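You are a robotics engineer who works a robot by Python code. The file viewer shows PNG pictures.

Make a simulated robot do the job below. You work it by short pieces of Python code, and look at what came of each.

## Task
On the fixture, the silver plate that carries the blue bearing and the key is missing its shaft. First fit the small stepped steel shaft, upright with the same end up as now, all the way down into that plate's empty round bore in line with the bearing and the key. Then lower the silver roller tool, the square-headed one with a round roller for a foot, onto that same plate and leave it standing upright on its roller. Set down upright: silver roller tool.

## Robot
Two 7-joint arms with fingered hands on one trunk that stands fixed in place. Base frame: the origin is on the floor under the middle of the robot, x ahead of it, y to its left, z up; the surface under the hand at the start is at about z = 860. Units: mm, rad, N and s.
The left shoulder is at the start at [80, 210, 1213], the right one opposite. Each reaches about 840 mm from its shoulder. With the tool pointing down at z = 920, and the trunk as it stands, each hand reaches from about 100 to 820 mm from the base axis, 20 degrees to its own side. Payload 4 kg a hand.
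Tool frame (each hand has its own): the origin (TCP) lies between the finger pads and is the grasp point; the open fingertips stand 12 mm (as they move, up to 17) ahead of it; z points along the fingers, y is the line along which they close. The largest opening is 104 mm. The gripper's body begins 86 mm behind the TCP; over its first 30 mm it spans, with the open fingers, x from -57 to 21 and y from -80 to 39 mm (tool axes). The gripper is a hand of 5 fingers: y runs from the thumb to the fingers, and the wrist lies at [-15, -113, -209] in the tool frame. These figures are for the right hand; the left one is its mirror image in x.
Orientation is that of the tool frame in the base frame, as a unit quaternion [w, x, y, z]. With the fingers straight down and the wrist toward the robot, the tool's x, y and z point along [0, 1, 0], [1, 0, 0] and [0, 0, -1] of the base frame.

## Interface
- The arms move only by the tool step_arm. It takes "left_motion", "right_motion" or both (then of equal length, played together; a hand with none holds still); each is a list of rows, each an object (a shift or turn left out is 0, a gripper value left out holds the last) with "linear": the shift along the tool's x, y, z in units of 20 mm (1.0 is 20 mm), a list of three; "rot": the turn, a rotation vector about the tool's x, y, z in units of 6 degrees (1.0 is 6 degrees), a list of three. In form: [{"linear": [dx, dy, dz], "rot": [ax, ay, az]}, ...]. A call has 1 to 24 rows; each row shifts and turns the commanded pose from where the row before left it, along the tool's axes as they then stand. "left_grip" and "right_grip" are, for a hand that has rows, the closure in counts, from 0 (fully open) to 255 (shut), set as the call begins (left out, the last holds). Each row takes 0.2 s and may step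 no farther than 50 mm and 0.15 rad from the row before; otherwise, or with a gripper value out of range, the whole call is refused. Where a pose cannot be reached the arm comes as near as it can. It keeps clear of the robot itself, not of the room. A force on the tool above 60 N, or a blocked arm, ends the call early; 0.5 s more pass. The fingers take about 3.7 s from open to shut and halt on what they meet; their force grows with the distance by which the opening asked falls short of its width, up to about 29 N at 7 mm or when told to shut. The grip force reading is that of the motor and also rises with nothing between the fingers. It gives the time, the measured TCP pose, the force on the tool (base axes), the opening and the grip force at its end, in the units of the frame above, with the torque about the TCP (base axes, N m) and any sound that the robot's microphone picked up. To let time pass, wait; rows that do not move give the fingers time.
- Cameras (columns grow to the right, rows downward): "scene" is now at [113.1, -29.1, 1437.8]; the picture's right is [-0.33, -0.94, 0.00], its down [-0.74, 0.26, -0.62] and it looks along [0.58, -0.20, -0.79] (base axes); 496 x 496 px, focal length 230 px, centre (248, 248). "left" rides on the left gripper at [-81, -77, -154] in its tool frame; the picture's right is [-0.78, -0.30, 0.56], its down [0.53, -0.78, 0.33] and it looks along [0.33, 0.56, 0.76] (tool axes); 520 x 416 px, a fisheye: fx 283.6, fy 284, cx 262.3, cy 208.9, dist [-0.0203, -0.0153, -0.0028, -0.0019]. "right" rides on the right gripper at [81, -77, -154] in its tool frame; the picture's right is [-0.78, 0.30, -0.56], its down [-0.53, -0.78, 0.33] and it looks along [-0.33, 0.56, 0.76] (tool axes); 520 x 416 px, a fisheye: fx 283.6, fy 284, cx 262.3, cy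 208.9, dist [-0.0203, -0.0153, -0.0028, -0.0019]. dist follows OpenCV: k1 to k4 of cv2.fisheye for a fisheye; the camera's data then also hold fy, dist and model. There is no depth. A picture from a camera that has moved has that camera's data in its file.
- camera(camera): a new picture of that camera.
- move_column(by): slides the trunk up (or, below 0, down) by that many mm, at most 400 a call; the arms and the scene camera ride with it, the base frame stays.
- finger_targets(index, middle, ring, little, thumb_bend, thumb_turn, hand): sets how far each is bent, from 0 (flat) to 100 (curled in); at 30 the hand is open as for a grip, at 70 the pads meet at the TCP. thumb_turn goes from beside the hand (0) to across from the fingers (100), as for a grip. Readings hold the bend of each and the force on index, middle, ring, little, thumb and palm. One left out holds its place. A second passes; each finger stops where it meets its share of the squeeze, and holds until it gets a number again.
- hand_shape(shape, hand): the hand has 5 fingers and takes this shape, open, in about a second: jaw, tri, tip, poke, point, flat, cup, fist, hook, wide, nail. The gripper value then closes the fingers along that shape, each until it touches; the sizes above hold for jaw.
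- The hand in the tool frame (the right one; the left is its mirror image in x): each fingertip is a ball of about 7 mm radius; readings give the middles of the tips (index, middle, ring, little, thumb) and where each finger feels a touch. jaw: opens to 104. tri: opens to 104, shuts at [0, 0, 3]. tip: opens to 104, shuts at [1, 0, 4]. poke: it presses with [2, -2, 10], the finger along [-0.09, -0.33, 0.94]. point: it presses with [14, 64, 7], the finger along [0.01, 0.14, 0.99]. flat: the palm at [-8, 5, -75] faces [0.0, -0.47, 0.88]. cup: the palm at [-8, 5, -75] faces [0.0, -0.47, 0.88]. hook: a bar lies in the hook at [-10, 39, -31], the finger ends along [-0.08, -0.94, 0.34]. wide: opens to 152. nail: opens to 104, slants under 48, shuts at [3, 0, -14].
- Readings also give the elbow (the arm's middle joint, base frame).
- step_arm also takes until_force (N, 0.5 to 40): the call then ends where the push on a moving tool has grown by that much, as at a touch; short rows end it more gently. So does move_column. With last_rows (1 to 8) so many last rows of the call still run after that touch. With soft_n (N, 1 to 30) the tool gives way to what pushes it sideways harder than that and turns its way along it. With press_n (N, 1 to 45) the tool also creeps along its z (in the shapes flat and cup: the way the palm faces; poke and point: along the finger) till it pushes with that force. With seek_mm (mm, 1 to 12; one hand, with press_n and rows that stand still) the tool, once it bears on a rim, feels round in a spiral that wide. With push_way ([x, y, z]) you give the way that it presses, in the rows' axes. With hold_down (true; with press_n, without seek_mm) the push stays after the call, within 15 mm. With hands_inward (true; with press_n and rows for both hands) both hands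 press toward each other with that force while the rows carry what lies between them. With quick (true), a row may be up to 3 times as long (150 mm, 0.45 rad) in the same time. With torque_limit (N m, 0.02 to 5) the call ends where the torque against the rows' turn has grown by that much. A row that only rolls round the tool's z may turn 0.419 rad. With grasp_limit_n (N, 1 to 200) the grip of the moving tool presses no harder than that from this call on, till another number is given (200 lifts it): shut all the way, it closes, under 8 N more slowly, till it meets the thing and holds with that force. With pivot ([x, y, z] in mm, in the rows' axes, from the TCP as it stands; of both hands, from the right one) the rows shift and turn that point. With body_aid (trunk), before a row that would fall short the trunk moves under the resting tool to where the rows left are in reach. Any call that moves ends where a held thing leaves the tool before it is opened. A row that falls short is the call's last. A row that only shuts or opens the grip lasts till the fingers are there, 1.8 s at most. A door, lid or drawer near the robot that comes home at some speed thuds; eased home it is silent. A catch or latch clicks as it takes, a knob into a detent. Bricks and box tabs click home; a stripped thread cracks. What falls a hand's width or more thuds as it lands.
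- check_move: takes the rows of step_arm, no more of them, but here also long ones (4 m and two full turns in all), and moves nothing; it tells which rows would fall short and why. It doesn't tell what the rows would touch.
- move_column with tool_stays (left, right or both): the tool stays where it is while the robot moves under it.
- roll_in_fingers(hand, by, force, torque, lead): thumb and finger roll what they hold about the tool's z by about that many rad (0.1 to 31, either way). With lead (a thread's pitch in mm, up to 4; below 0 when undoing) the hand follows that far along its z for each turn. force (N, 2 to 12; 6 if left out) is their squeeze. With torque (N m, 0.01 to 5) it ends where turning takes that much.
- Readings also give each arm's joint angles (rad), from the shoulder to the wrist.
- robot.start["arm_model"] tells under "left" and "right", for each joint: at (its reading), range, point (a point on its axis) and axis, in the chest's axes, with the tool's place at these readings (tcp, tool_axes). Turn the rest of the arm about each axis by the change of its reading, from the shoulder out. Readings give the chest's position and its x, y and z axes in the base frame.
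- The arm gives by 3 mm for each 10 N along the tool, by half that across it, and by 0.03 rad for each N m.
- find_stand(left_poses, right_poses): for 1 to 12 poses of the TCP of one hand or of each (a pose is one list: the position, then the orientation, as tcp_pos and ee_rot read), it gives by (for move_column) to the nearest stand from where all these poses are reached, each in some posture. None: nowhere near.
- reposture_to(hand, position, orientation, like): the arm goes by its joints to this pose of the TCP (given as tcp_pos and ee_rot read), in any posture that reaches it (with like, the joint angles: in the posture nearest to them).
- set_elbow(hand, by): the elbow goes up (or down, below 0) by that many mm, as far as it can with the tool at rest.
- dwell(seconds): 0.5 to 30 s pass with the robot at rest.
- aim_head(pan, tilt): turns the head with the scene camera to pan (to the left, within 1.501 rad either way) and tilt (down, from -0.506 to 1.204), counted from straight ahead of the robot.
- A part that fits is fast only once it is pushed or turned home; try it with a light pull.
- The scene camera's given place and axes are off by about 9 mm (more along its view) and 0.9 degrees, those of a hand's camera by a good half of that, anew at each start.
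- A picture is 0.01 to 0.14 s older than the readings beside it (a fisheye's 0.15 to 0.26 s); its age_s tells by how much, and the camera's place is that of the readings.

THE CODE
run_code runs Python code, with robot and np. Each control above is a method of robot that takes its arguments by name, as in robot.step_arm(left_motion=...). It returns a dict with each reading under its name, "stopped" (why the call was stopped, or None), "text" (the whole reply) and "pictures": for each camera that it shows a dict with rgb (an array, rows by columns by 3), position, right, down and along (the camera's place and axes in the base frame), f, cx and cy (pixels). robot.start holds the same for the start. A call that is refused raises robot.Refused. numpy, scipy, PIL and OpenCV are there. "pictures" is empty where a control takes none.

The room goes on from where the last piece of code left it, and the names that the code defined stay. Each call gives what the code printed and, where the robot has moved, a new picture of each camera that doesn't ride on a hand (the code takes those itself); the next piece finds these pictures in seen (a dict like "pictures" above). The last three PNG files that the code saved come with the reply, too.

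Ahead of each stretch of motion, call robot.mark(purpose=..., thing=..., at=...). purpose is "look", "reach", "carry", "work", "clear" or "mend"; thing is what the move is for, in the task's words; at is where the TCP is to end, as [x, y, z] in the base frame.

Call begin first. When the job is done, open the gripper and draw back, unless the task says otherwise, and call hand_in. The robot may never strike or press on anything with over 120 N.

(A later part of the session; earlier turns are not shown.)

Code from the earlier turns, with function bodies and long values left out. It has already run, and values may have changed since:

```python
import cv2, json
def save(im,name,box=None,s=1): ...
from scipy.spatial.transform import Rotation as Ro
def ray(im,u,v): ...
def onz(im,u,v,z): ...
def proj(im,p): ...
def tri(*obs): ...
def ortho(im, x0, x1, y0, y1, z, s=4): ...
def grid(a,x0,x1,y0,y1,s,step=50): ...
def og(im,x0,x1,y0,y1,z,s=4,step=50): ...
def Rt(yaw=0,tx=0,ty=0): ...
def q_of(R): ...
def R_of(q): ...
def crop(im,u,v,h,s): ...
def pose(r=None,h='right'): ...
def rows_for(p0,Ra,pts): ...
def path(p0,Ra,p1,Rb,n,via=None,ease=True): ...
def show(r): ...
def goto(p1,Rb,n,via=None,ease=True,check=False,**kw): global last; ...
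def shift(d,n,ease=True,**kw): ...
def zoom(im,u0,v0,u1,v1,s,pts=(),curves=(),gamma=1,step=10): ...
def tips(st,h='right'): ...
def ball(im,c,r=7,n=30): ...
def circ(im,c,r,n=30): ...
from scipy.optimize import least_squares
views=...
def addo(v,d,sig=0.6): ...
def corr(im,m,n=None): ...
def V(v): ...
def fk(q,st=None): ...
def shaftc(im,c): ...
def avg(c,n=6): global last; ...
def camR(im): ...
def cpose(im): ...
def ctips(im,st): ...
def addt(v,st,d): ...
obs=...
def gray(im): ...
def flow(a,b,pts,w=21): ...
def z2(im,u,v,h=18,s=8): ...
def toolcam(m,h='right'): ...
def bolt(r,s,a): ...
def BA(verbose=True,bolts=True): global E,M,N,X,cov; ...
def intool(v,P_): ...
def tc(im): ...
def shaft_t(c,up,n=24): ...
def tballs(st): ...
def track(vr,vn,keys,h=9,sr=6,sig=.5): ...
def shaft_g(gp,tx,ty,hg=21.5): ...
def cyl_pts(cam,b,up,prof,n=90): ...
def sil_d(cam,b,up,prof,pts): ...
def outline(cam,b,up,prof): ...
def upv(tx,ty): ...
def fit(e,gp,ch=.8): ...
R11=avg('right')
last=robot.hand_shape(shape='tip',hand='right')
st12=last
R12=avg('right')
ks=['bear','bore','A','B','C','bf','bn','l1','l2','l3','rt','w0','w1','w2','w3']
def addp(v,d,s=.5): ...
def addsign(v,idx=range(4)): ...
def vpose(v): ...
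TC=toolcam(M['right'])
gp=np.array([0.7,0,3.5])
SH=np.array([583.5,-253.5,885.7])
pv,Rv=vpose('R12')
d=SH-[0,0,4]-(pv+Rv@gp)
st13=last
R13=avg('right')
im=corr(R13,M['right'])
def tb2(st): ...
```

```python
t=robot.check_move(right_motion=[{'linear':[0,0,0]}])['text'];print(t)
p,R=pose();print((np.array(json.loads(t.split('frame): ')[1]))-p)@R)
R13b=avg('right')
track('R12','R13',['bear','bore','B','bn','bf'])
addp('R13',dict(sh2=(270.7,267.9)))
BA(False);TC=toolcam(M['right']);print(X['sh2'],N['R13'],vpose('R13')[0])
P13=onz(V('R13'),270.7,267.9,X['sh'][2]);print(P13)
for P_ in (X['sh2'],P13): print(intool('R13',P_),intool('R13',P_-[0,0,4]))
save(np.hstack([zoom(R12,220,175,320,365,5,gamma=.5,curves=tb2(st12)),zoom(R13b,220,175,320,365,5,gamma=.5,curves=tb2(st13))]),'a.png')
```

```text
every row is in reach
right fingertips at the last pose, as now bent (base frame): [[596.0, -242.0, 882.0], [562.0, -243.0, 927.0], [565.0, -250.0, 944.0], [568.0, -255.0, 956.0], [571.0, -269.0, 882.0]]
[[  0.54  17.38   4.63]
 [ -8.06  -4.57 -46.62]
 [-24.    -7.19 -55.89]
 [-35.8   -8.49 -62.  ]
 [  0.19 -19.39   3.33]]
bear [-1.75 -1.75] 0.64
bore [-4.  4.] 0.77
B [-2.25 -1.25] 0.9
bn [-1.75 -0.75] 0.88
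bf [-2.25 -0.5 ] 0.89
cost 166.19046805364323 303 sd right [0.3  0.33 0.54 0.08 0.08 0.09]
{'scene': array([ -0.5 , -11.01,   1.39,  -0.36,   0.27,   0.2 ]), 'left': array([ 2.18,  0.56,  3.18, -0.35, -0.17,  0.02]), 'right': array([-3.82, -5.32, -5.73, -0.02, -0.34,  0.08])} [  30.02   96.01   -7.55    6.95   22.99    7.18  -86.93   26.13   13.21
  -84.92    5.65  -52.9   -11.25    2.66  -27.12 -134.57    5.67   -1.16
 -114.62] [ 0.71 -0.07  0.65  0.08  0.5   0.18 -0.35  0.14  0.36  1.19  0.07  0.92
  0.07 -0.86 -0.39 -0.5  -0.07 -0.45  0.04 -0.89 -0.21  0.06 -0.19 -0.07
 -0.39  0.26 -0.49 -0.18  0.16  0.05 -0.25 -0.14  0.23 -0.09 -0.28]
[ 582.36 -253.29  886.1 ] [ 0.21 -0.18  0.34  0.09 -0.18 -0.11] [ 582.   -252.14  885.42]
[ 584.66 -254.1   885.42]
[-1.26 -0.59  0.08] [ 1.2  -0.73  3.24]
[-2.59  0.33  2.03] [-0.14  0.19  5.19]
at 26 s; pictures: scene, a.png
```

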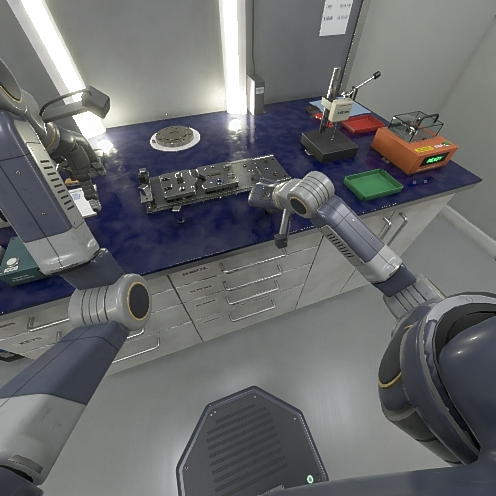

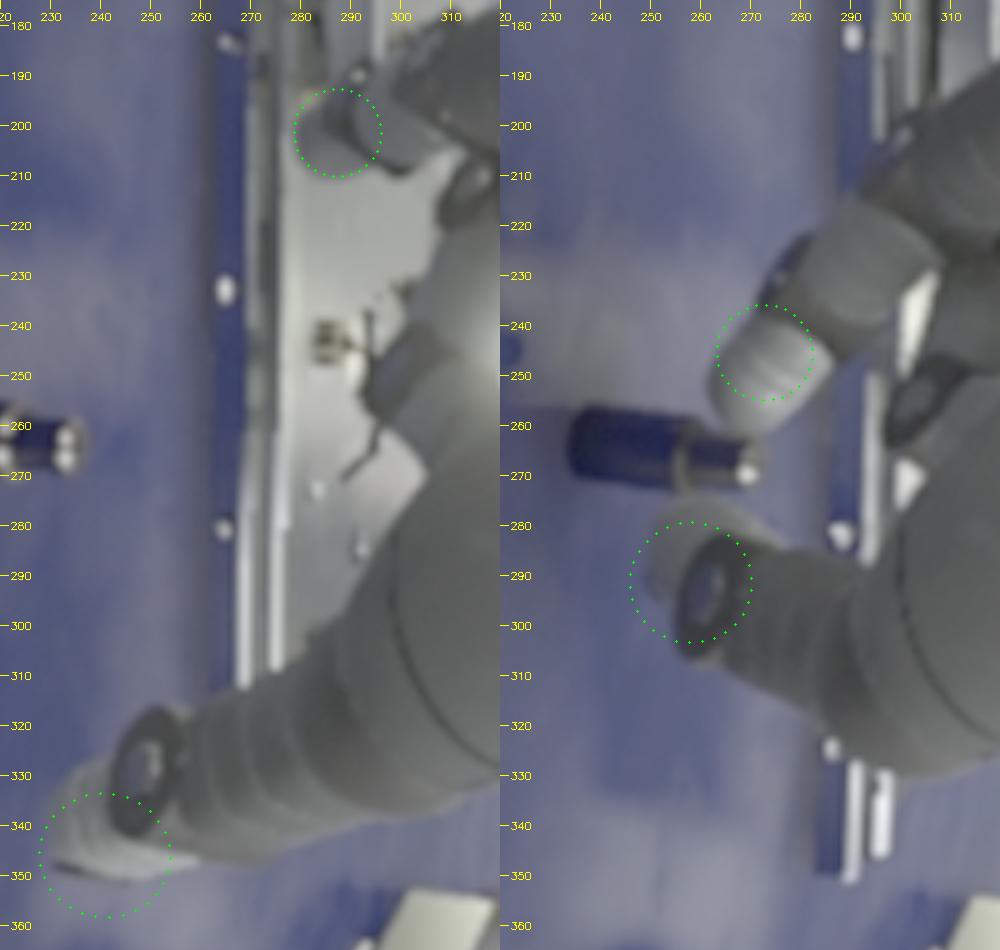

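```python
last=robot.dwell(seconds=0.5);show(last);st13b=last
R13c=avg('right')
save(np.hstack([zoom(R13,230,220,300,305,8,gamma=.5),zoom(R13c,230,220,300,305,8,gamma=.5,curves=tb2(st13b))]),'a.png')
```

```text
stopped: None
time: 26.3
right_tcp_pos: [582.5, -253.3, 885.4]
right_ee_rot: [0.308, 0.344, 0.881, -0.101]
right_ft_force: [-1.2, -0.4, -0.5]
right_mean force: [-0.09, 0.35, 0.03]
right_wrist_torque: [0.02, 0.03, -0.01]
right_grip_width: 23.5
right_grasp_force: 0.1
right_shape: tip
right_bend: [60.0, 93.0, 95.0, 96.0, 60.0, 100.0]
right_finger forces: [0.1, 0.1, 0.1, 0.0, 0.0, 0.1]
right_fingertips: [[-0.1, 19.4, 4.0], [-9.1, -3.9, -47.4], [-25.2, -6.8, -55.6], [-36.4, -7.3, -61.9], [-0.3, -19.6, 2.9]]
right_joint angles: [0.981, 0.888, -1.185, 1.799, 0.609, -1.147, -0.531]
right_elbow: [192.0, -407.4, 918.9]
chest position: [3.1, -0.6, 1113.6]
at 26 s; pictures: scene, a.png
```

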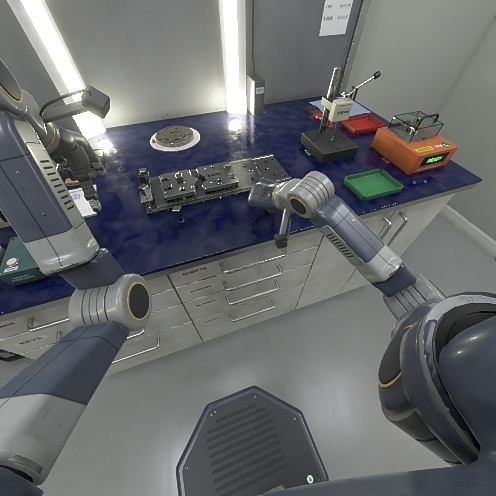

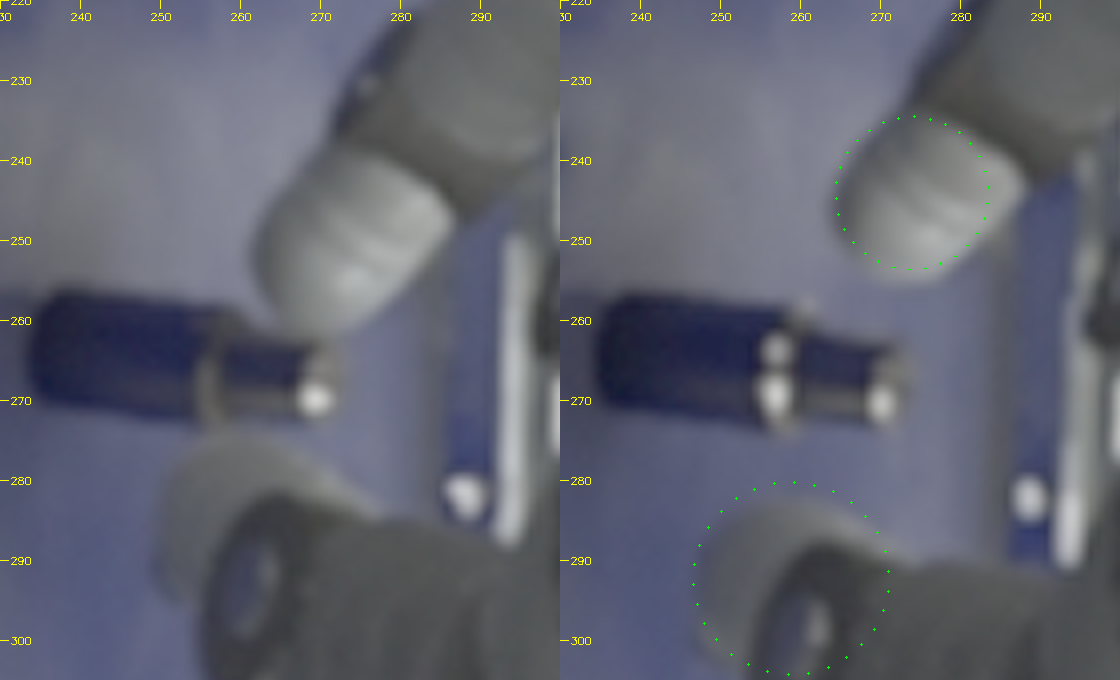

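```python
obs=[o for o in obs if o[0]!='R13'];views['R13']=('right',R13c);N.pop('R13')
track('R12','R13',['bear','bore','B','bn','bf','l2'])
addp('R13',dict(sh2=(271.6,268.4),shs2=(258.7,266.6)));addp('R12',dict(shs2=(222.6,262.7)))
addt('R13',st13b,{0:(273.3,245.3)})
BA(False);TC=toolcam(M['right']);print(X['sh'],X['shs'],X['sh2'],X['shs2'],N['R13'],vpose('R13')[0])
Ps=[X['sh2'],X['shs2']]+[onz(V(v),*uv,X[k[:-1]][2]) for v,k,uv,s in obs if k in('sh2','shs2')]
pv,Rv=vpose('R13');pinch=pv+Rv@[0.3,0,3.5];print('pinch',pinch)
for P_ in Ps: print(P_,(P_-pinch)@[-.74,.67,0],(P_-pinch)@[.67,.74,0])
print(proj(TC,[0.3,0,3.5]))
```

```text
bear [-0.75 -2.25] 0.71
bore [-3.5   1.25] 0.78
B [-0.5  -1.25] 0.93
bn [-0.5  -0.75] 0.89
bf [-1.  -0.5] 0.9
l2 [-0.5 -1. ] 0.9
cost 166.74046885874307 308 sd right [0.3  0.33 0.54 0.08 0.08 0.09]
{'scene': array([ -0.33, -11.26,   1.45,  -0.36,   0.25,   0.2 ]), 'left': array([ 2.12,  0.55,  3.12, -0.34, -0.16,  0.02]), 'right': array([-3.73, -5.31, -5.79,  0.01, -0.36,  0.09])} [  30.     95.95   -7.47    7.02   22.85    7.36  -86.86   25.99   13.43
  -84.83    5.52  -52.84  -11.06    2.66  -27.13 -134.64    5.59   -1.09
 -114.66] [ 0.68 -0.07  0.62  0.08  0.48  0.15 -0.35  0.11  0.36  1.16  0.06  0.99
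  0.07 -0.94 -0.41 -0.5  -0.07 -0.46  0.05 -0.89 -0.22  0.06 -0.2  -0.07
 -0.4   0.25 -0.41 -0.16  0.13  0.01 -0.2  -0.14  0.23 -0.05 -0.29]
[ 576.65 -252.6   885.64] [ 577.56 -252.4   875.13] [ 582.96 -253.56  886.04] [ 580.16 -252.74  877.65] [ 0.32 -0.13 -0.01  0.08 -0.11 -0.12] [ 582.01 -252.11  884.86]
pinch [ 583.5  -253.31  881.92]
[ 582.96 -253.56  886.04] 0.23033188580149352 -0.5458405270555937
[ 580.16 -252.74  877.65] 2.8464962600963717 -1.8165210490091768
[ 583.3  -253.6   885.64] -0.05047785610664564 -0.3460736243347492
[ 583.95 -253.88  885.64] -0.7194021722393944 -0.1230888859138224
[ 584.43 -254.21  885.64] -1.2923557749303138 -0.04088698966201486
[ 586.08 -254.53  875.13] -2.723657326183758 0.8276872674927114
[ 584.4  -254.06  875.13] -1.1703175600199072 0.04902319191904843
[266.17 266.92]
at 26 s; pictures: none, as the robot has not moved
```

```python
Z={'linear':[0,0,0]}
robot.mark(purpose='reach',thing='small stepped steel shaft',at=[582,-253,885])
last=robot.step_arm(right_motion=[Z]*3,right_grip=255,grasp_limit_n=7.5);show(last)
st14=last
R14=avg('right')
save(np.hstack([zoom(R13c,225,230,295,305,8,gamma=.5),zoom(R14,225,230,295,305,8,gamma=.5,curves=tb2(st14))]),'a.png')
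```

```text
stopped: None
time: 28.2
right_tcp_pos: [582.4, -252.7, 886.0]
right_ee_rot: [0.309, 0.345, 0.881, -0.101]
right_ft_force: [-0.7, 0.5, 2.2]
right_mean force: [0.29, 0.13, 0.75]
right_wrist_torque: [0.07, -0.03, 0.05]
right_grip_width: 3.8
right_grasp_force: 3.7
right_shape: tip
right_bend: [68.0, 99.0, 100.0, 100.0, 66.0, 100.0]
right_finger forces: [4.6, 0.0, 0.0, 0.0, 4.0, 0.0]
right_fingertips: [[0.4, 6.6, 3.2], [-8.8, -3.0, -55.5], [-24.3, -6.9, -63.1], [-35.9, -7.1, -69.0], [0.0, -12.8, 3.2]]
right_touch: [[2.3, 3.1, 5.8], -, -, -, [0.8, -6.7, 4.1]]
right_joint angles: [0.981, 0.888, -1.183, 1.799, 0.609, -1.147, -0.531]
right_elbow: [192.0, -407.4, 918.9]
right joints allow a turn about the tool's z of: [4.014, -3.316]
chest position: [2.9, -0.5, 1113.6]
at 28 s; pictures: scene, a.png
```

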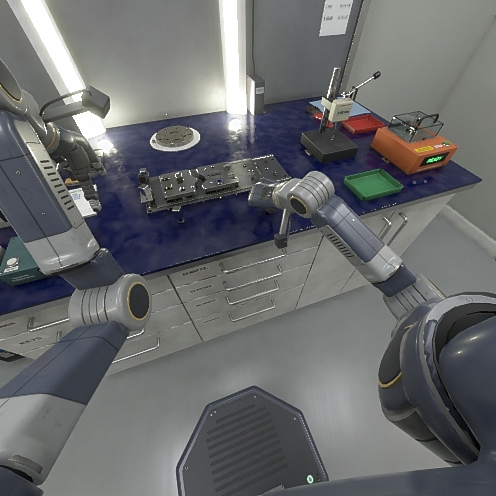

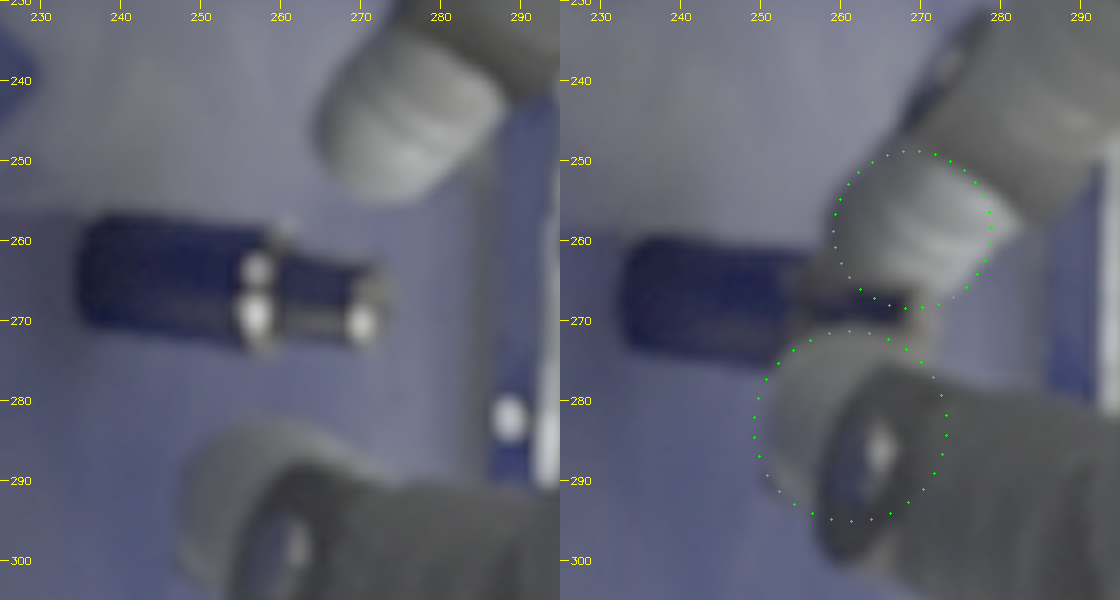

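```python
def run(pts,pre=0,post=2,**kw):
    global last
    p0,Ra=pose();rows=[Z]*pre+rows_for(p0,Ra,pts)+[Z]*post
    last=robot.step_arm(right_motion=rows,**kw);show(last);return last
p0,Ra=pose()
robot.mark(purpose='carry',thing='small stepped steel shaft',at=[582,-253,906])
run(path(p0,Ra,p0+[0,0,20],Ra,4),pre=2)
st15=last
R15=avg('right',10)
save(np.hstack([zoom(R14,225,230,295,305,8,gamma=.5),zoom(R15,225,230,295,305,8,gamma=.5)]),'a.png')
```

```text
stopped: None
time: 29.9
right_tcp_pos: [583.6, -252.9, 904.6]
right_ee_rot: [0.308, 0.345, 0.881, -0.101]
right_ft_force: [-0.5, 0.5, -0.4]
right_mean force: [0.07, -0.13, -0.01]
right_wrist_torque: [0.03, 0.0, -0.03]
right_grip_width: 3.7
right_grasp_force: 3.5
right_shape: tip
right_bend: [69.0, 98.0, 100.0, 100.0, 67.0, 100.0]
right_finger forces: [3.3, 0.0, 0.0, 0.0, 3.5, 0.0]
right_fingertips: [[1.9, 6.7, 4.0], [-9.5, -2.6, -54.4], [-24.9, -5.7, -61.9], [-37.0, -5.8, -67.6], [1.3, -11.7, 2.9]]
right_touch: [[2.5, 2.4, 4.4], -, -, -, [1.8, -6.6, 3.4]]
right_joint angles: [0.962, 0.935, -1.145, 1.81, 0.646, -1.192, -0.518]
right_elbow: [198.0, -412.9, 928.2]
right joints allow a turn about the tool's z of: [4.189, -3.142]
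chest position: [3.1, -0.7, 1113.6]
at 30 s; pictures: scene, a.png
```

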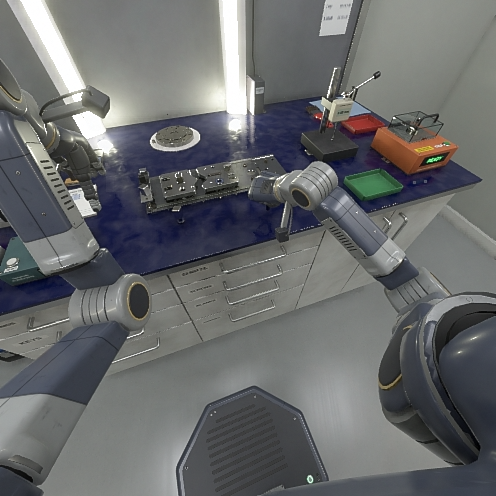

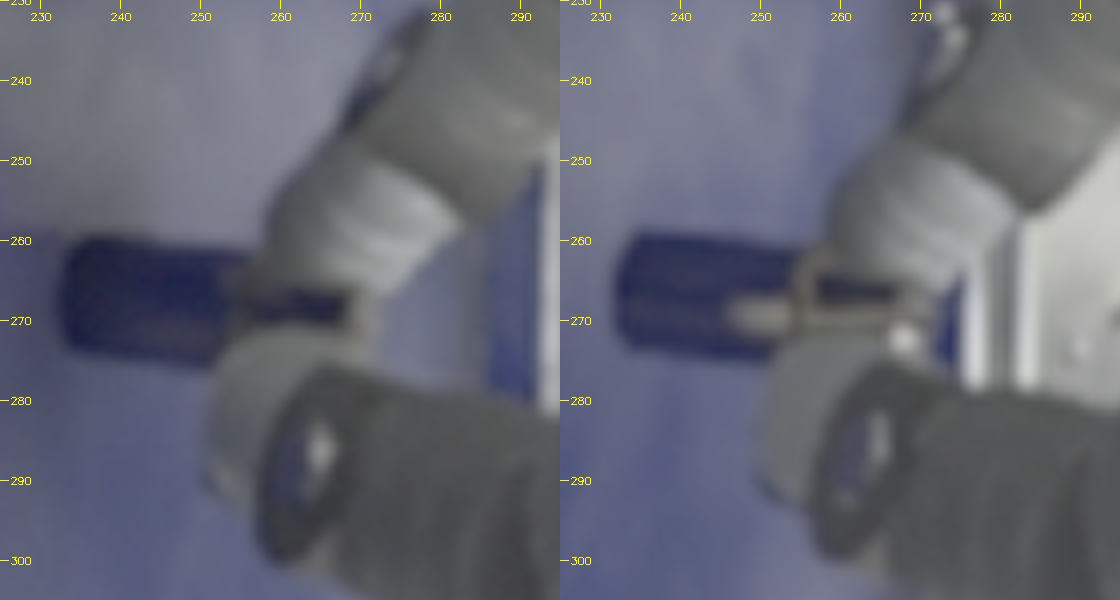

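```python
dn=Rv.T@[0,0,-1];gs=np.array([2.1,-2.1,3.9]);bs=gs+22*dn;print(bs,proj(TC,bs),proj(TC,gs+5.5*dn),proj(TC,gs-4*dn))
BORE=X['bore'].copy();print(BORE)
p0,Ra=pose();tgt=BORE+[-1,0,9]-Rv@bs;print(tgt)
pts=path(p0,Ra,tgt,Ra,16,via=[p0+[10,10,60],[680,-160,955],tgt+[-10,0,25]])
print(np.array([p+Rv@bs for p,R in pts]).round())
print(robot.check_move(right_motion=rows_for(p0,Ra,pts))['text'][:100])
robot.mark(purpose='carry',thing='small stepped steel shaft',at=tgt.round().tolist())
run(pts,post=3)
st16=last
R16=avg('right',10);views['R16']=('right',R16);L16=avg('left',10);views['L16']=('left',L16)
im=corr(R16,M['right'])
save(R16,'a.png',None,2)
save(zoom(R16,195,210,295,305,10,gamma=.7,pts=[proj(im,X[k]) for k in ('bore','A')]),'b.png')
im=corr(L16,M['left']);u,v=proj(im,BORE)
save(zoom(L16,u-30,v-30,u+30,v+25,16,gamma=.7,pts=[proj(im,X[k]) for k in ('bore','A')],step=5),'c.png')
```

```text
[15.58 -2.88 21.27] [234.97 264.81] [255.73 267.56] [268.32 269.12]
[ 823.37 -151.72  892.26]
[ 823.14 -149.79  927.7 ]
[[ 583. -254.  881.]
 [ 585. -252.  888.]
 [ 590. -248.  897.]
 [ 600. -240.  907.]
 [ 615. -229.  915.]
 [ 636. -215.  921.]
 [ 663. -200.  924.]
 [ 694. -185.  926.]
 [ 726. -173.  925.]
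 [ 756. -164.  922.]
 [ 781. -158.  918.]
 [ 801. -154.  914.]
 [ 813. -152.  909.]
 [ 819. -152.  905.]
 [ 822. -152.  902.]
 [ 822. -152.  901.]]
every row is in reach
right fingertips at the last pose, as now bent (base frame): [[827.0, -145.0, 
stopped: None
time: 34.4
right_tcp_pos: [822.2, -150.3, 928.2]
right_ee_rot: [0.309, 0.345, 0.88, -0.102]
right_ft_force: [-0.3, -0.1, 0.5]
right_mean force: [0.18, 0.25, 0.02]
right_wrist_torque: [-0.02, -0.04, -0.03]
right_grip_width: 4.5
right_grasp_force: 3.0
right_shape: tip
right_bend: [69.0, 98.0, 100.0, 100.0, 66.0, 100.0]
right_finger forces: [3.3, 0.0, 0.0, 0.1, 3.5, 0.1]
right_fingertips: [[1.4, 7.5, 3.9], [-8.8, -2.9, -55.2], [-25.1, -4.5, -62.6], [-35.7, -5.6, -67.5], [0.5, -11.4, 3.3]]
right_touch: [[2.1, 1.7, 4.3], -, -, -, [0.9, -6.0, 4.6]]
right_joint angles: [0.108, 1.405, -0.944, 0.485, 0.805, -0.782, -0.724]
right_elbow: [371.0, -254.3, 1052.2]
right joints allow a turn about the tool's z of: [1.396, -0.175]
chest position: [4.5, -0.9, 1113.0]
at 34 s; pictures: scene, a.png, b.png, c.png
```

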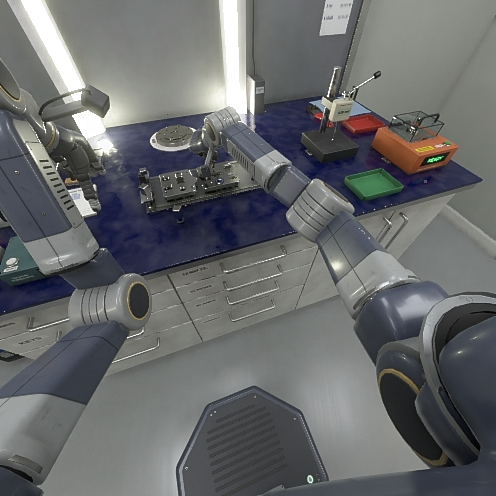

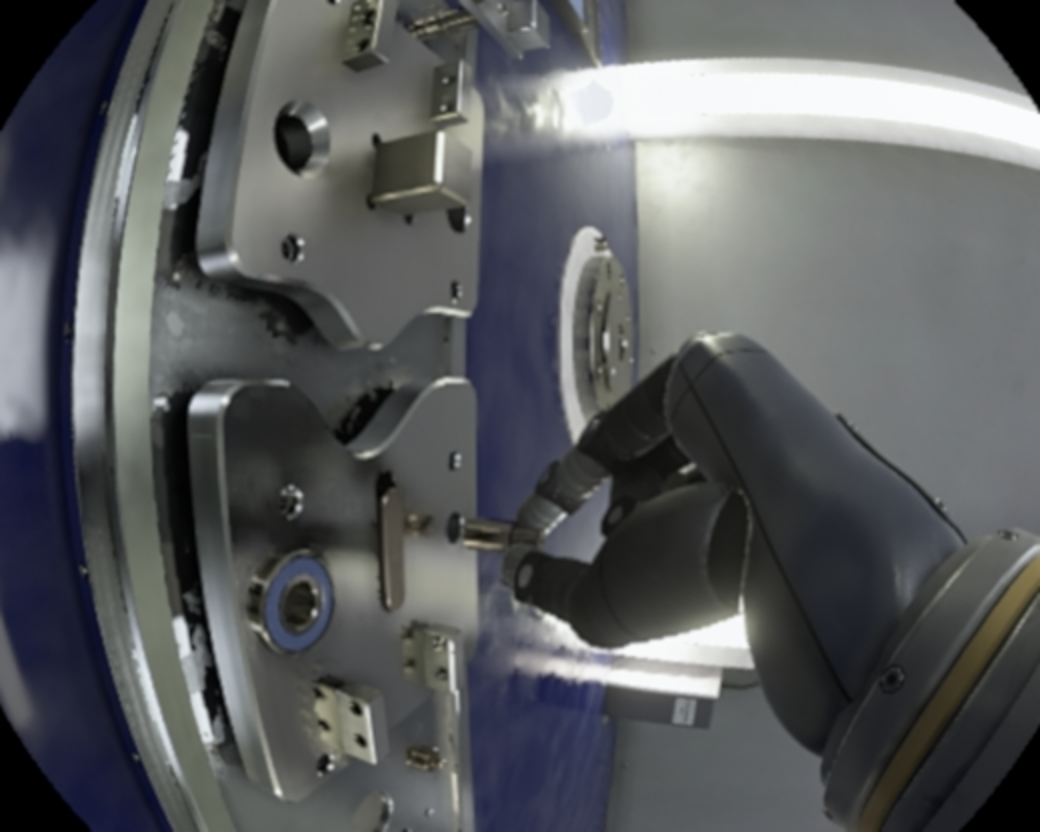

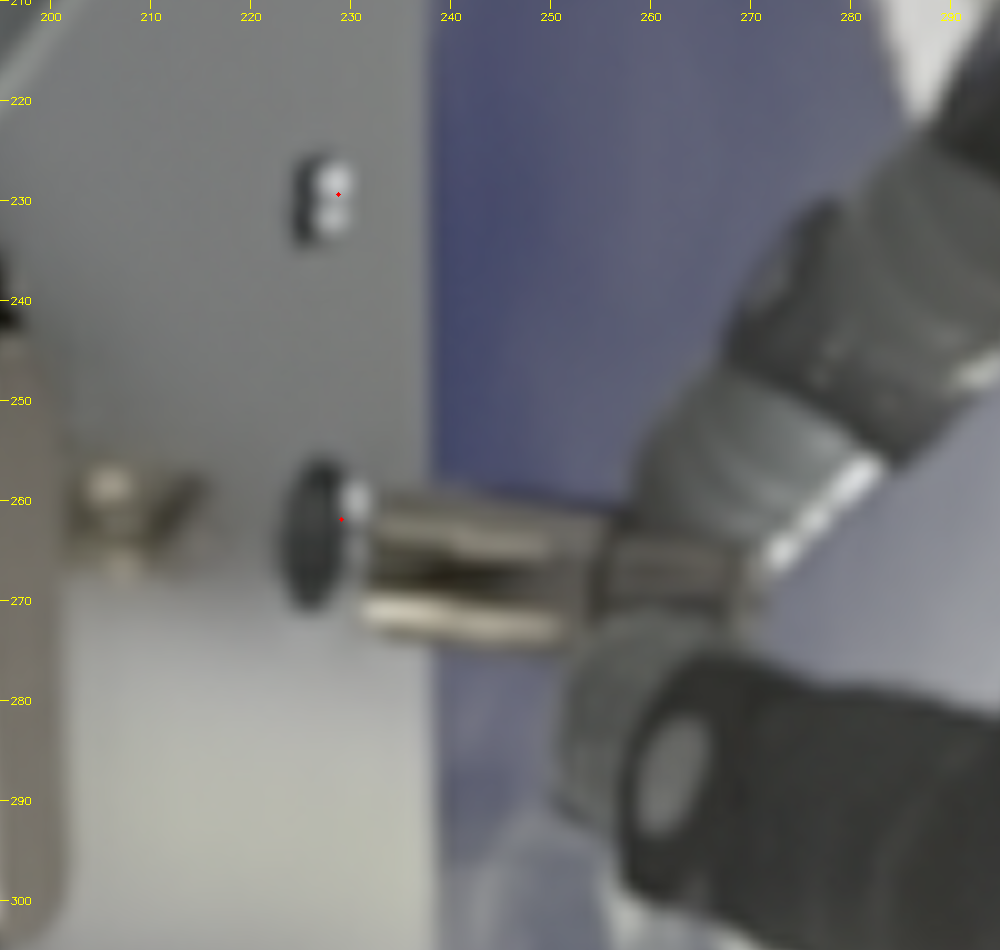

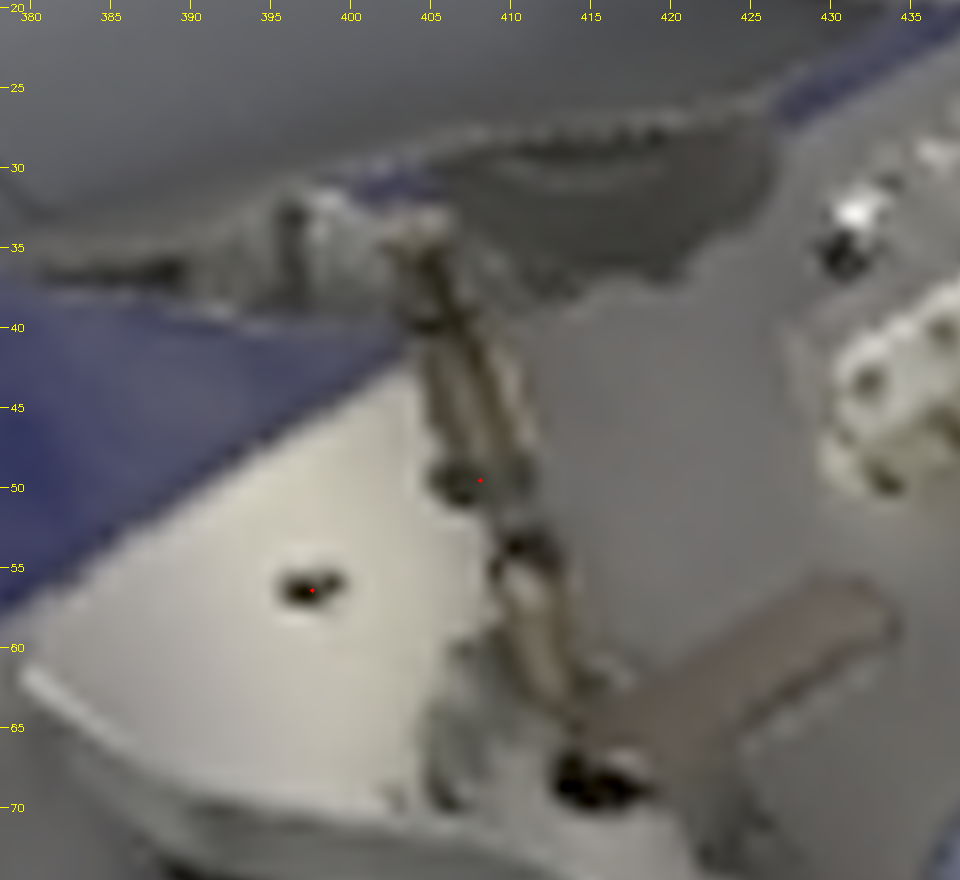

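```python
im=corr(R16,M['right'])
save(og(im,700,860,-230,0,892.3,5,10),'a.png')
il=corr(L16,M['left'])
save(og(il,700,880,-230,0,892.3,5,10),'b.png')
def vert(im,c,w=25,h0=-35,h1=45,s=8):
    d=c-im['position'];d[2]=0;d/=np.linalg.norm(d);r=np.array([d[1],-d[0],0])
    A,H=np.meshgrid(np.arange(-w,w,1/s),np.arange(h1,h0,-1/s))
    uv=proj(im,c+A[...,None]*r+H[...,None]*np.array([0,0,1.])).astype(np.float32)
    o=cv2.remap(im['rgb'],uv[...,0],uv[...,1],cv2.INTER_CUBIC);o=(255*(o/255)**.7).astype(np.uint8)
    for a in (-6,0,6):
        o[::12,int((a+w)*s)]=(0,255,0)
    o[int(h1*s),::12]=(0,255,0);print(r)
    return o
save(np.hstack([vert(im,onz(im,227,263.7,892.3),s=11),vert(il,BORE,s=11)]),'c.png')
```

```text
[-0.3  -0.96  0.  ]
[-0.52 -0.85  0.  ]
at 34 s; pictures: a.png, b.png, c.png
```

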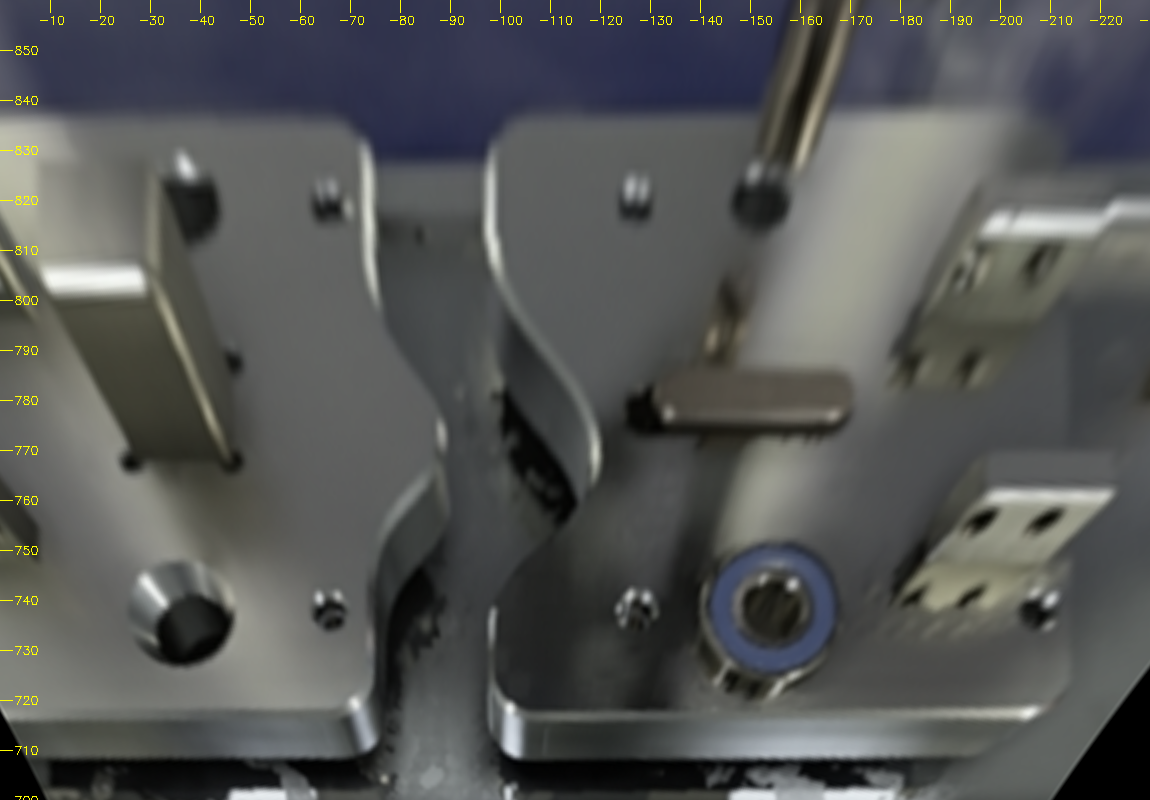

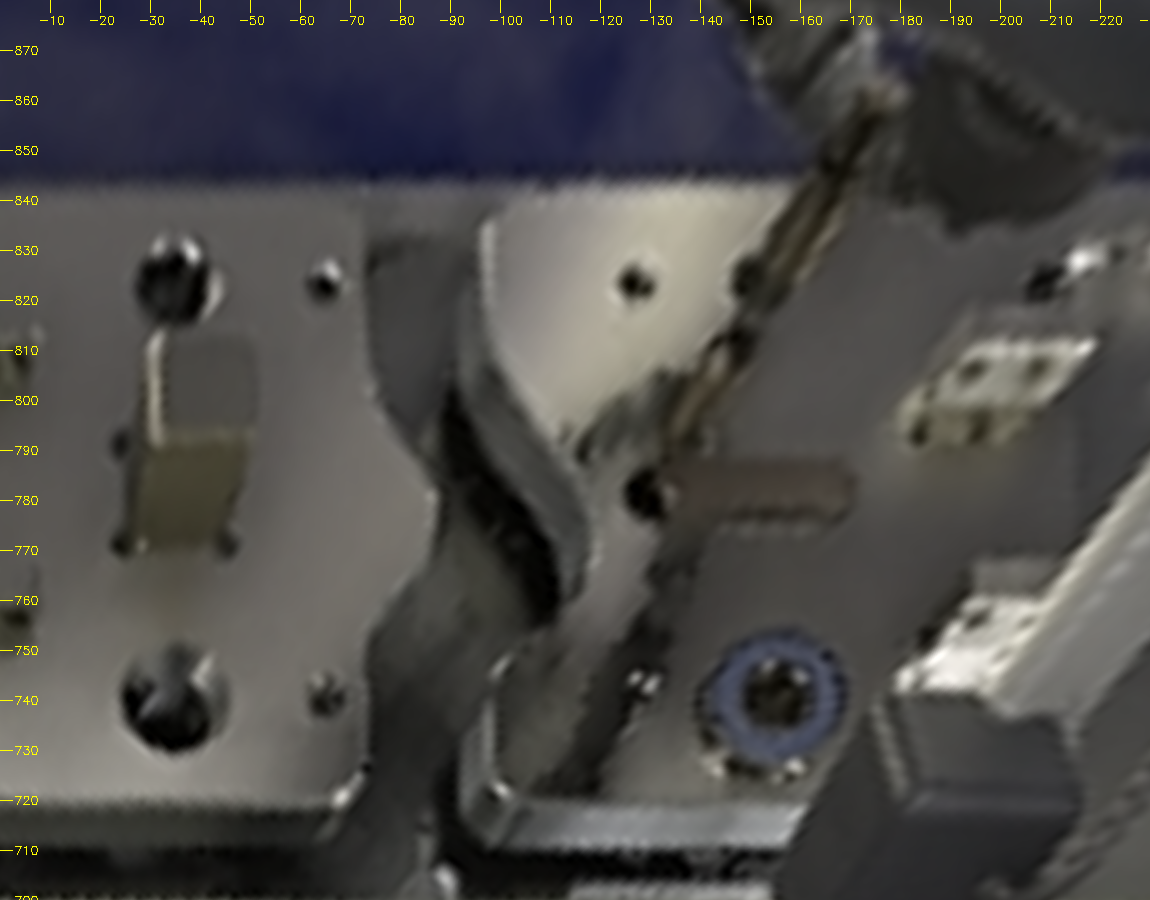

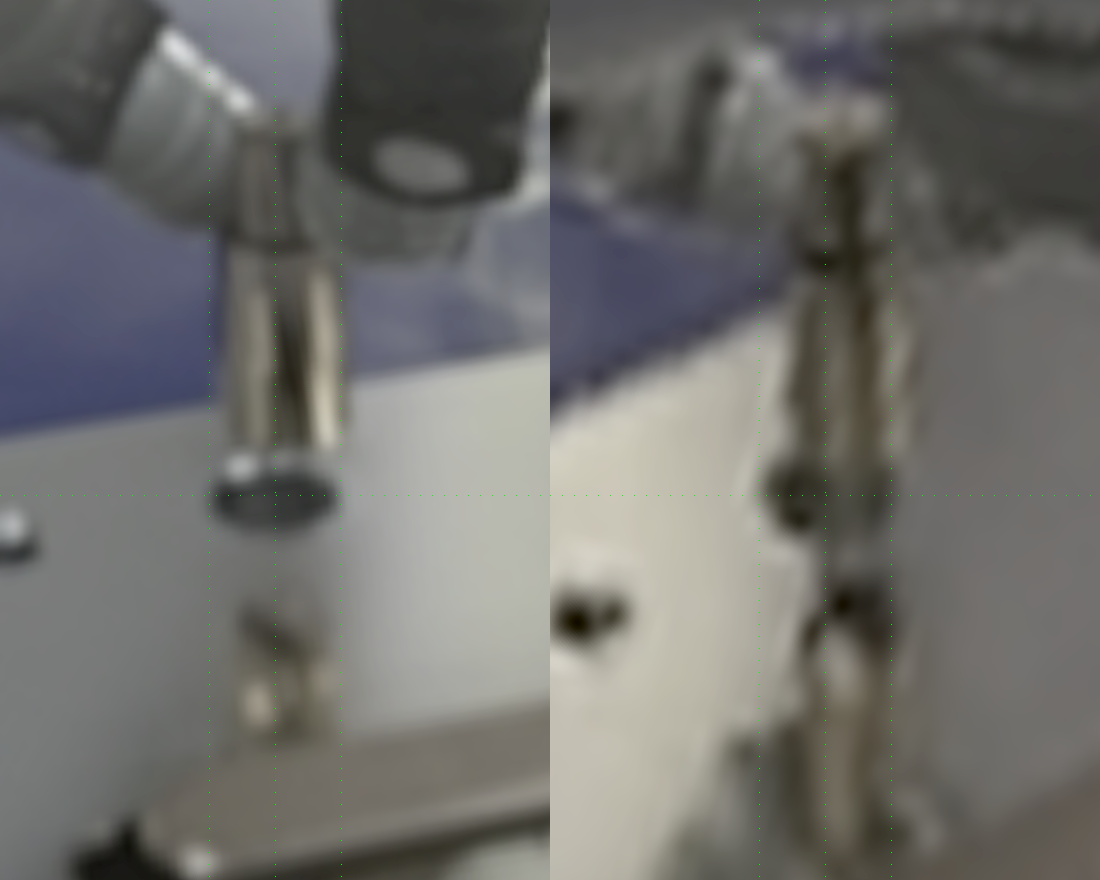

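```python
def addo2(v,im,d,x1,y1,s,z,sig=.5):
    for k,(c,r_) in d.items(): obs.append((v,k,proj(im,[x1-r_/s,y1-c/s,z]),sig))
addo2('R16',im,dict(bore=(762,196),A=(635,199),l1=(329,200),l2=(329,609),B=(637,609),bear=(773,608),bn=(181,612),C=(1040,609)),860,0,5,892.3)
addo2('L16',il,dict(A=(636,283),l1=(324,282),l2=(326,694),bear=(777,696),bn=(175,697),bf=(177,282)),880,0,5,892.3)
BA(False);TC=toolcam(M['right'])
for k in ('bore','A','B','C','sh2','rt'):print(k,X[k])
pv,Rv=vpose('R16');print(N['R16'],pv,pv+Rv@bs, onz(V('R16'),227,263.7,X['bore'][2]))
print(Rv.T@[0,0,-1]*100,vpose('R13')[1].T@[0,0,-1]*100)
def asv(im,v): o=V(v);o['rgb']=im['rgb'];return o
save(np.hstack([vert(asv(i,'R16'),pv+Rv@bs,w=10,h0=-5,h1=30,s=14) for i in (R13c,R14,R15,R16)]),'a.png')
```

```text
cost 183.76912222111187 336 sd right [0.28 0.29 0.51 0.07 0.07 0.07]
{'scene': array([ -0.17, -11.88,   1.94,  -0.42,   0.27,   0.19]), 'left': array([ 1.98,  0.55,  3.39, -0.36, -0.1 ,  0.07]), 'right': array([-3.57, -5.34, -5.4 , -0.02, -0.39,  0.08])} [  29.92   96.2    -7.32    7.18   22.95    7.21  -86.89   26.12   13.18
  -84.91    5.38  -52.71  -10.91    2.95  -27.16 -134.53    5.82   -1.24
 -114.61] [ 0.57 -0.09  0.52  0.1   0.49  0.02 -0.37 -0.01  0.37  1.19  0.01  1.08
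  0.02 -1.02 -0.44 -0.49 -0.08 -0.45  0.05 -0.84 -0.27  0.02 -0.25 -0.03
 -0.36  0.34 -0.18 -0.09  0.16 -0.09 -0.14 -0.12  0.23  0.14 -0.37]
bore [ 822.72 -152.14  892.08]
A [ 822.44 -127.09  892.05]
B [ 739.99 -127.33  892.14]
C [ 739.58 -208.07  892.26]
sh2 [ 582.5  -253.42  886.17]
rt [635.59  -5.8  911.17]
[ 0.54  0.34  0.6   0.08 -0.03  0.  ] [ 820.66 -149.56  926.35] [ 819.95 -151.57  899.91] [ 822.16 -152.28  892.08]
[61.54 -3.45 78.74] [61.26 -3.51 78.96]
[-0.3  -0.96  0.  ]
[-0.3  -0.96  0.  ]
[-0.3  -0.96  0.  ]
[-0.3  -0.96  0.  ]
at 34 s; pictures: a.png
```

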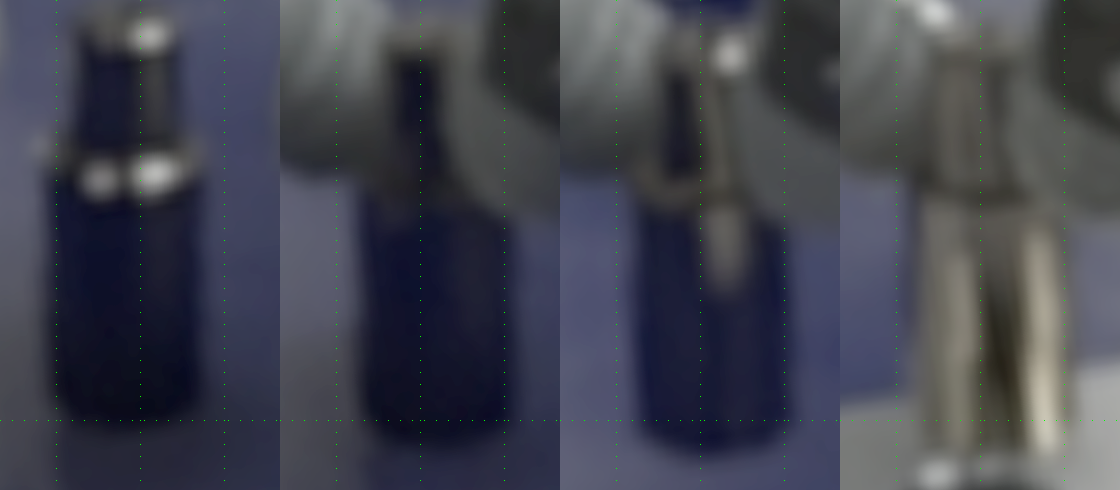

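```python
bs2=Rv.T@(np.array([819.6,-152.8,899.6])-pv)
uw=np.array([.5*.033,.86*.033,1]);uw/=np.linalg.norm(uw);ax=np.cross(uw,[0,0,1]);dR=Ro.from_rotvec(ax).as_matrix()
p0,Ra=pose();Rb=dR@Ra
tgt=p0+Ra@bs2+[3.0,0.35,-5.3]-Rb@bs2;print(tgt-p0)
robot.mark(purpose='carry',thing='small stepped steel shaft',at=(tgt-[0,0,10]).round().tolist())
run(path(p0,Ra,tgt,Rb,3),post=3)
st17=last
R17=avg('right',10);views['R17']=('right',R17);L17=avg('left',10)
track('R16','R17',['bear','A','B','C','bn','l1','l2'])
def pnp(v):
    oo=[o for o in obs if o[0]==v]
    def f(n): return np.r_[((proj(corr(views[v][1],M[views[v][0]],n),np.array([X[o[1]] for o in oo]))-[o[2] for o in oo])/.35).ravel(),n/np.array([.6,.6,.6,.12,.12,.12])]
    s=least_squares(f,np.zeros(6));N[v]=s.x;print('pnp',s.x,2*s.cost)
pnp('R17');pv,Rv=vpose('R17');B2=np.array([822.3,-152.25,892.08]);print(pv,pv+Rv@bs2-B2)
save(np.hstack([vert(V('R17'),B2,w=18,h0=-22,h1=35,s=15),vert(asv(L17,'L16'),B2,w=18,h0=-22,h1=35,s=15)]),'c.png')
```

```text
[ 2.56 -0.41 -5.2 ]
stopped: None
time: 35.7
right_tcp_pos: [823.5, -149.0, 923.9]
right_ee_rot: [0.312, 0.349, 0.879, -0.087]
right_ft_force: [0.2, -0.1, -0.4]
right_mean force: [0.12, 0.17, -0.51]
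right_wrist_torque: [0.0, 0.02, 0.0]
right_grip_width: 4.5
right_grasp_force: 3.2
right_shape: tip
right_bend: [69.0, 98.0, 100.0, 100.0, 66.0, 100.0]
right_finger forces: [3.3, 0.1, 0.0, 0.1, 3.4, 0.0]
right_fingertips: [[1.4, 7.5, 3.9], [-8.8, -2.9, -55.2], [-25.1, -4.5, -62.6], [-35.7, -5.6, -67.5], [0.5, -11.4, 3.3]]
right_touch: [[2.1, 1.4, 4.6], -, -, -, [0.6, -6.2, 4.2]]
right_joint angles: [0.117, 1.388, -0.932, 0.492, 0.812, -0.75, -0.728]
right_elbow: [370.8, -258.1, 1045.2]
right joints allow a turn about the tool's z of: [1.396, -0.175]
chest position: [4.5, -1.0, 1113.0]
bear [0.5  0.25] 0.98
A [0.  0.5] 0.89
B [0.25 0.5 ] 0.74
C [0.25 0.25] 0.97
bn [-0.5  1. ] 0.99
l1 [-0.5   0.75] 0.95
l2 [-0.25  1.  ] 0.95
pnp [-0.28  0.28  0.32  0.13 -0.   -0.04] 5.301618158812834
[ 822.47 -150.15  921.96] [-0.51 -0.4   3.04]
[-0.29 -0.96  0.  ]
[-0.52 -0.85  0.  ]
at 36 s; pictures: scene, c.png
```

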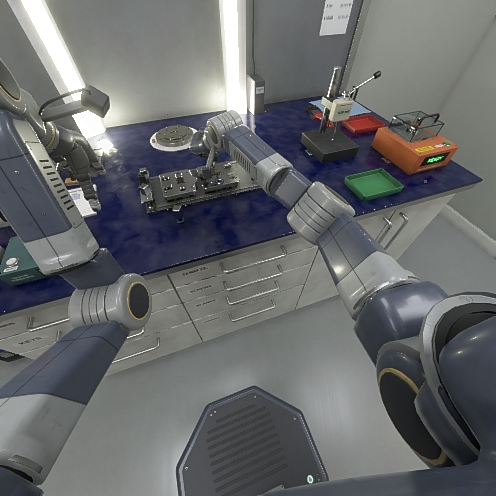

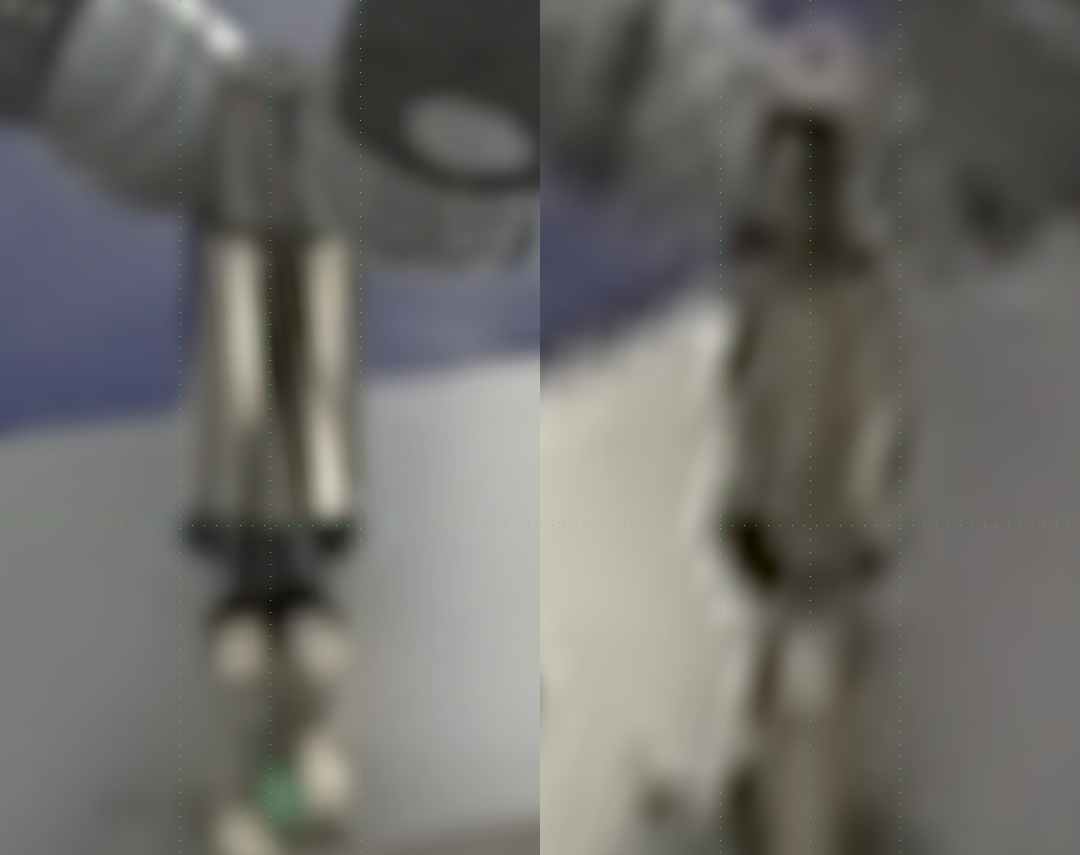

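```python
robot.mark(purpose='work',thing='small stepped steel shaft',at=[824,-149,910])
p0,Ra=pose()
pts=[(p0+[.5,.3,-1.],Ra)]+[(p0+[.5,.3,-z],Ra) for z in (2,3,4,5,6)]
run(pts,post=2,until_force=2)
def lookins(n,prev):
    global pv,Rv
    R_=avg('right',10);views[n]=('right',R_);L_=avg('left',10)
    track(prev,n,['bear','A','B','C','bn','l1','l2']);pnp(n);pv,Rv=vpose(n);print(pv,pv+Rv@bs2-B2)
    save(np.hstack([vert(V(n),B2,w=18,h0=-22,h1=35,s=15),vert(asv(L_,'L16'),B2,w=18,h0=-22,h1=35,s=15)]),'c.png')
lookins('R18','R17')
```

```text
stopped: stopped in row 7 (right hand): the force on the tool changed by as much as was asked; the commanded pose now lies on the row's line, as far along as the tool got
time: 37.6
right_tcp_pos: [825.4, -148.2, 918.6]
right_ee_rot: [0.312, 0.349, 0.879, -0.087]
right_ft_force: [-0.1, -0.6, 0.0]
right_wrist_torque: [0.0, 0.01, -0.02]
right_grip_width: 5.0
right_grasp_force: 4.2
right_shape: tip
right_bend: [68.0, 98.0, 100.0, 100.0, 66.0, 100.0]
right_finger forces: [4.2, 0.1, 0.1, 0.1, 4.0, 0.0]
right_fingertips: [[1.4, 7.5, 3.9], [-8.8, -2.9, -55.2], [-24.4, -5.5, -61.7], [-36.6, -5.5, -67.8], [0.8, -11.9, 1.2]]
right_touch: [[1.3, 3.1, 4.2], -, -, -, [1.1, -5.9, 4.0]]
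right_joint angles: [0.112, 1.382, -0.93, 0.48, 0.812, -0.74, -0.731]
right_elbow: [367.7, -259.3, 1048.4]
right joints allow a turn about the tool's z of: [1.396, -0.175]
chest position: [4.4, -0.9, 1113.0]
stopped in row 7 (right hand): the force on the tool changed by as much as was asked; the commanded pose now lies on the row's line, as far along as the tool got
bear [ 1.25 -1.75] 0.99
A [ 0.75 -0.25] 0.95
B [ 1.25 -1.25] 0.87
C [ 1.  -1.5] 0.94
bn [0.75 0.75] 0.99
l1 [ 0.5  -0.25] 0.98
l2 [ 1.5  -0.25] 0.99
pnp [-1.09 -0.42  0.44  0.1   0.08 -0.02] 15.127084323601919
[ 823.32 -149.72  917.28] [ 0.32  0.04 -1.64]
[-0.29 -0.96  0.  ]
[-0.52 -0.85  0.  ]
at 38 s; pictures: scene, c.png
```

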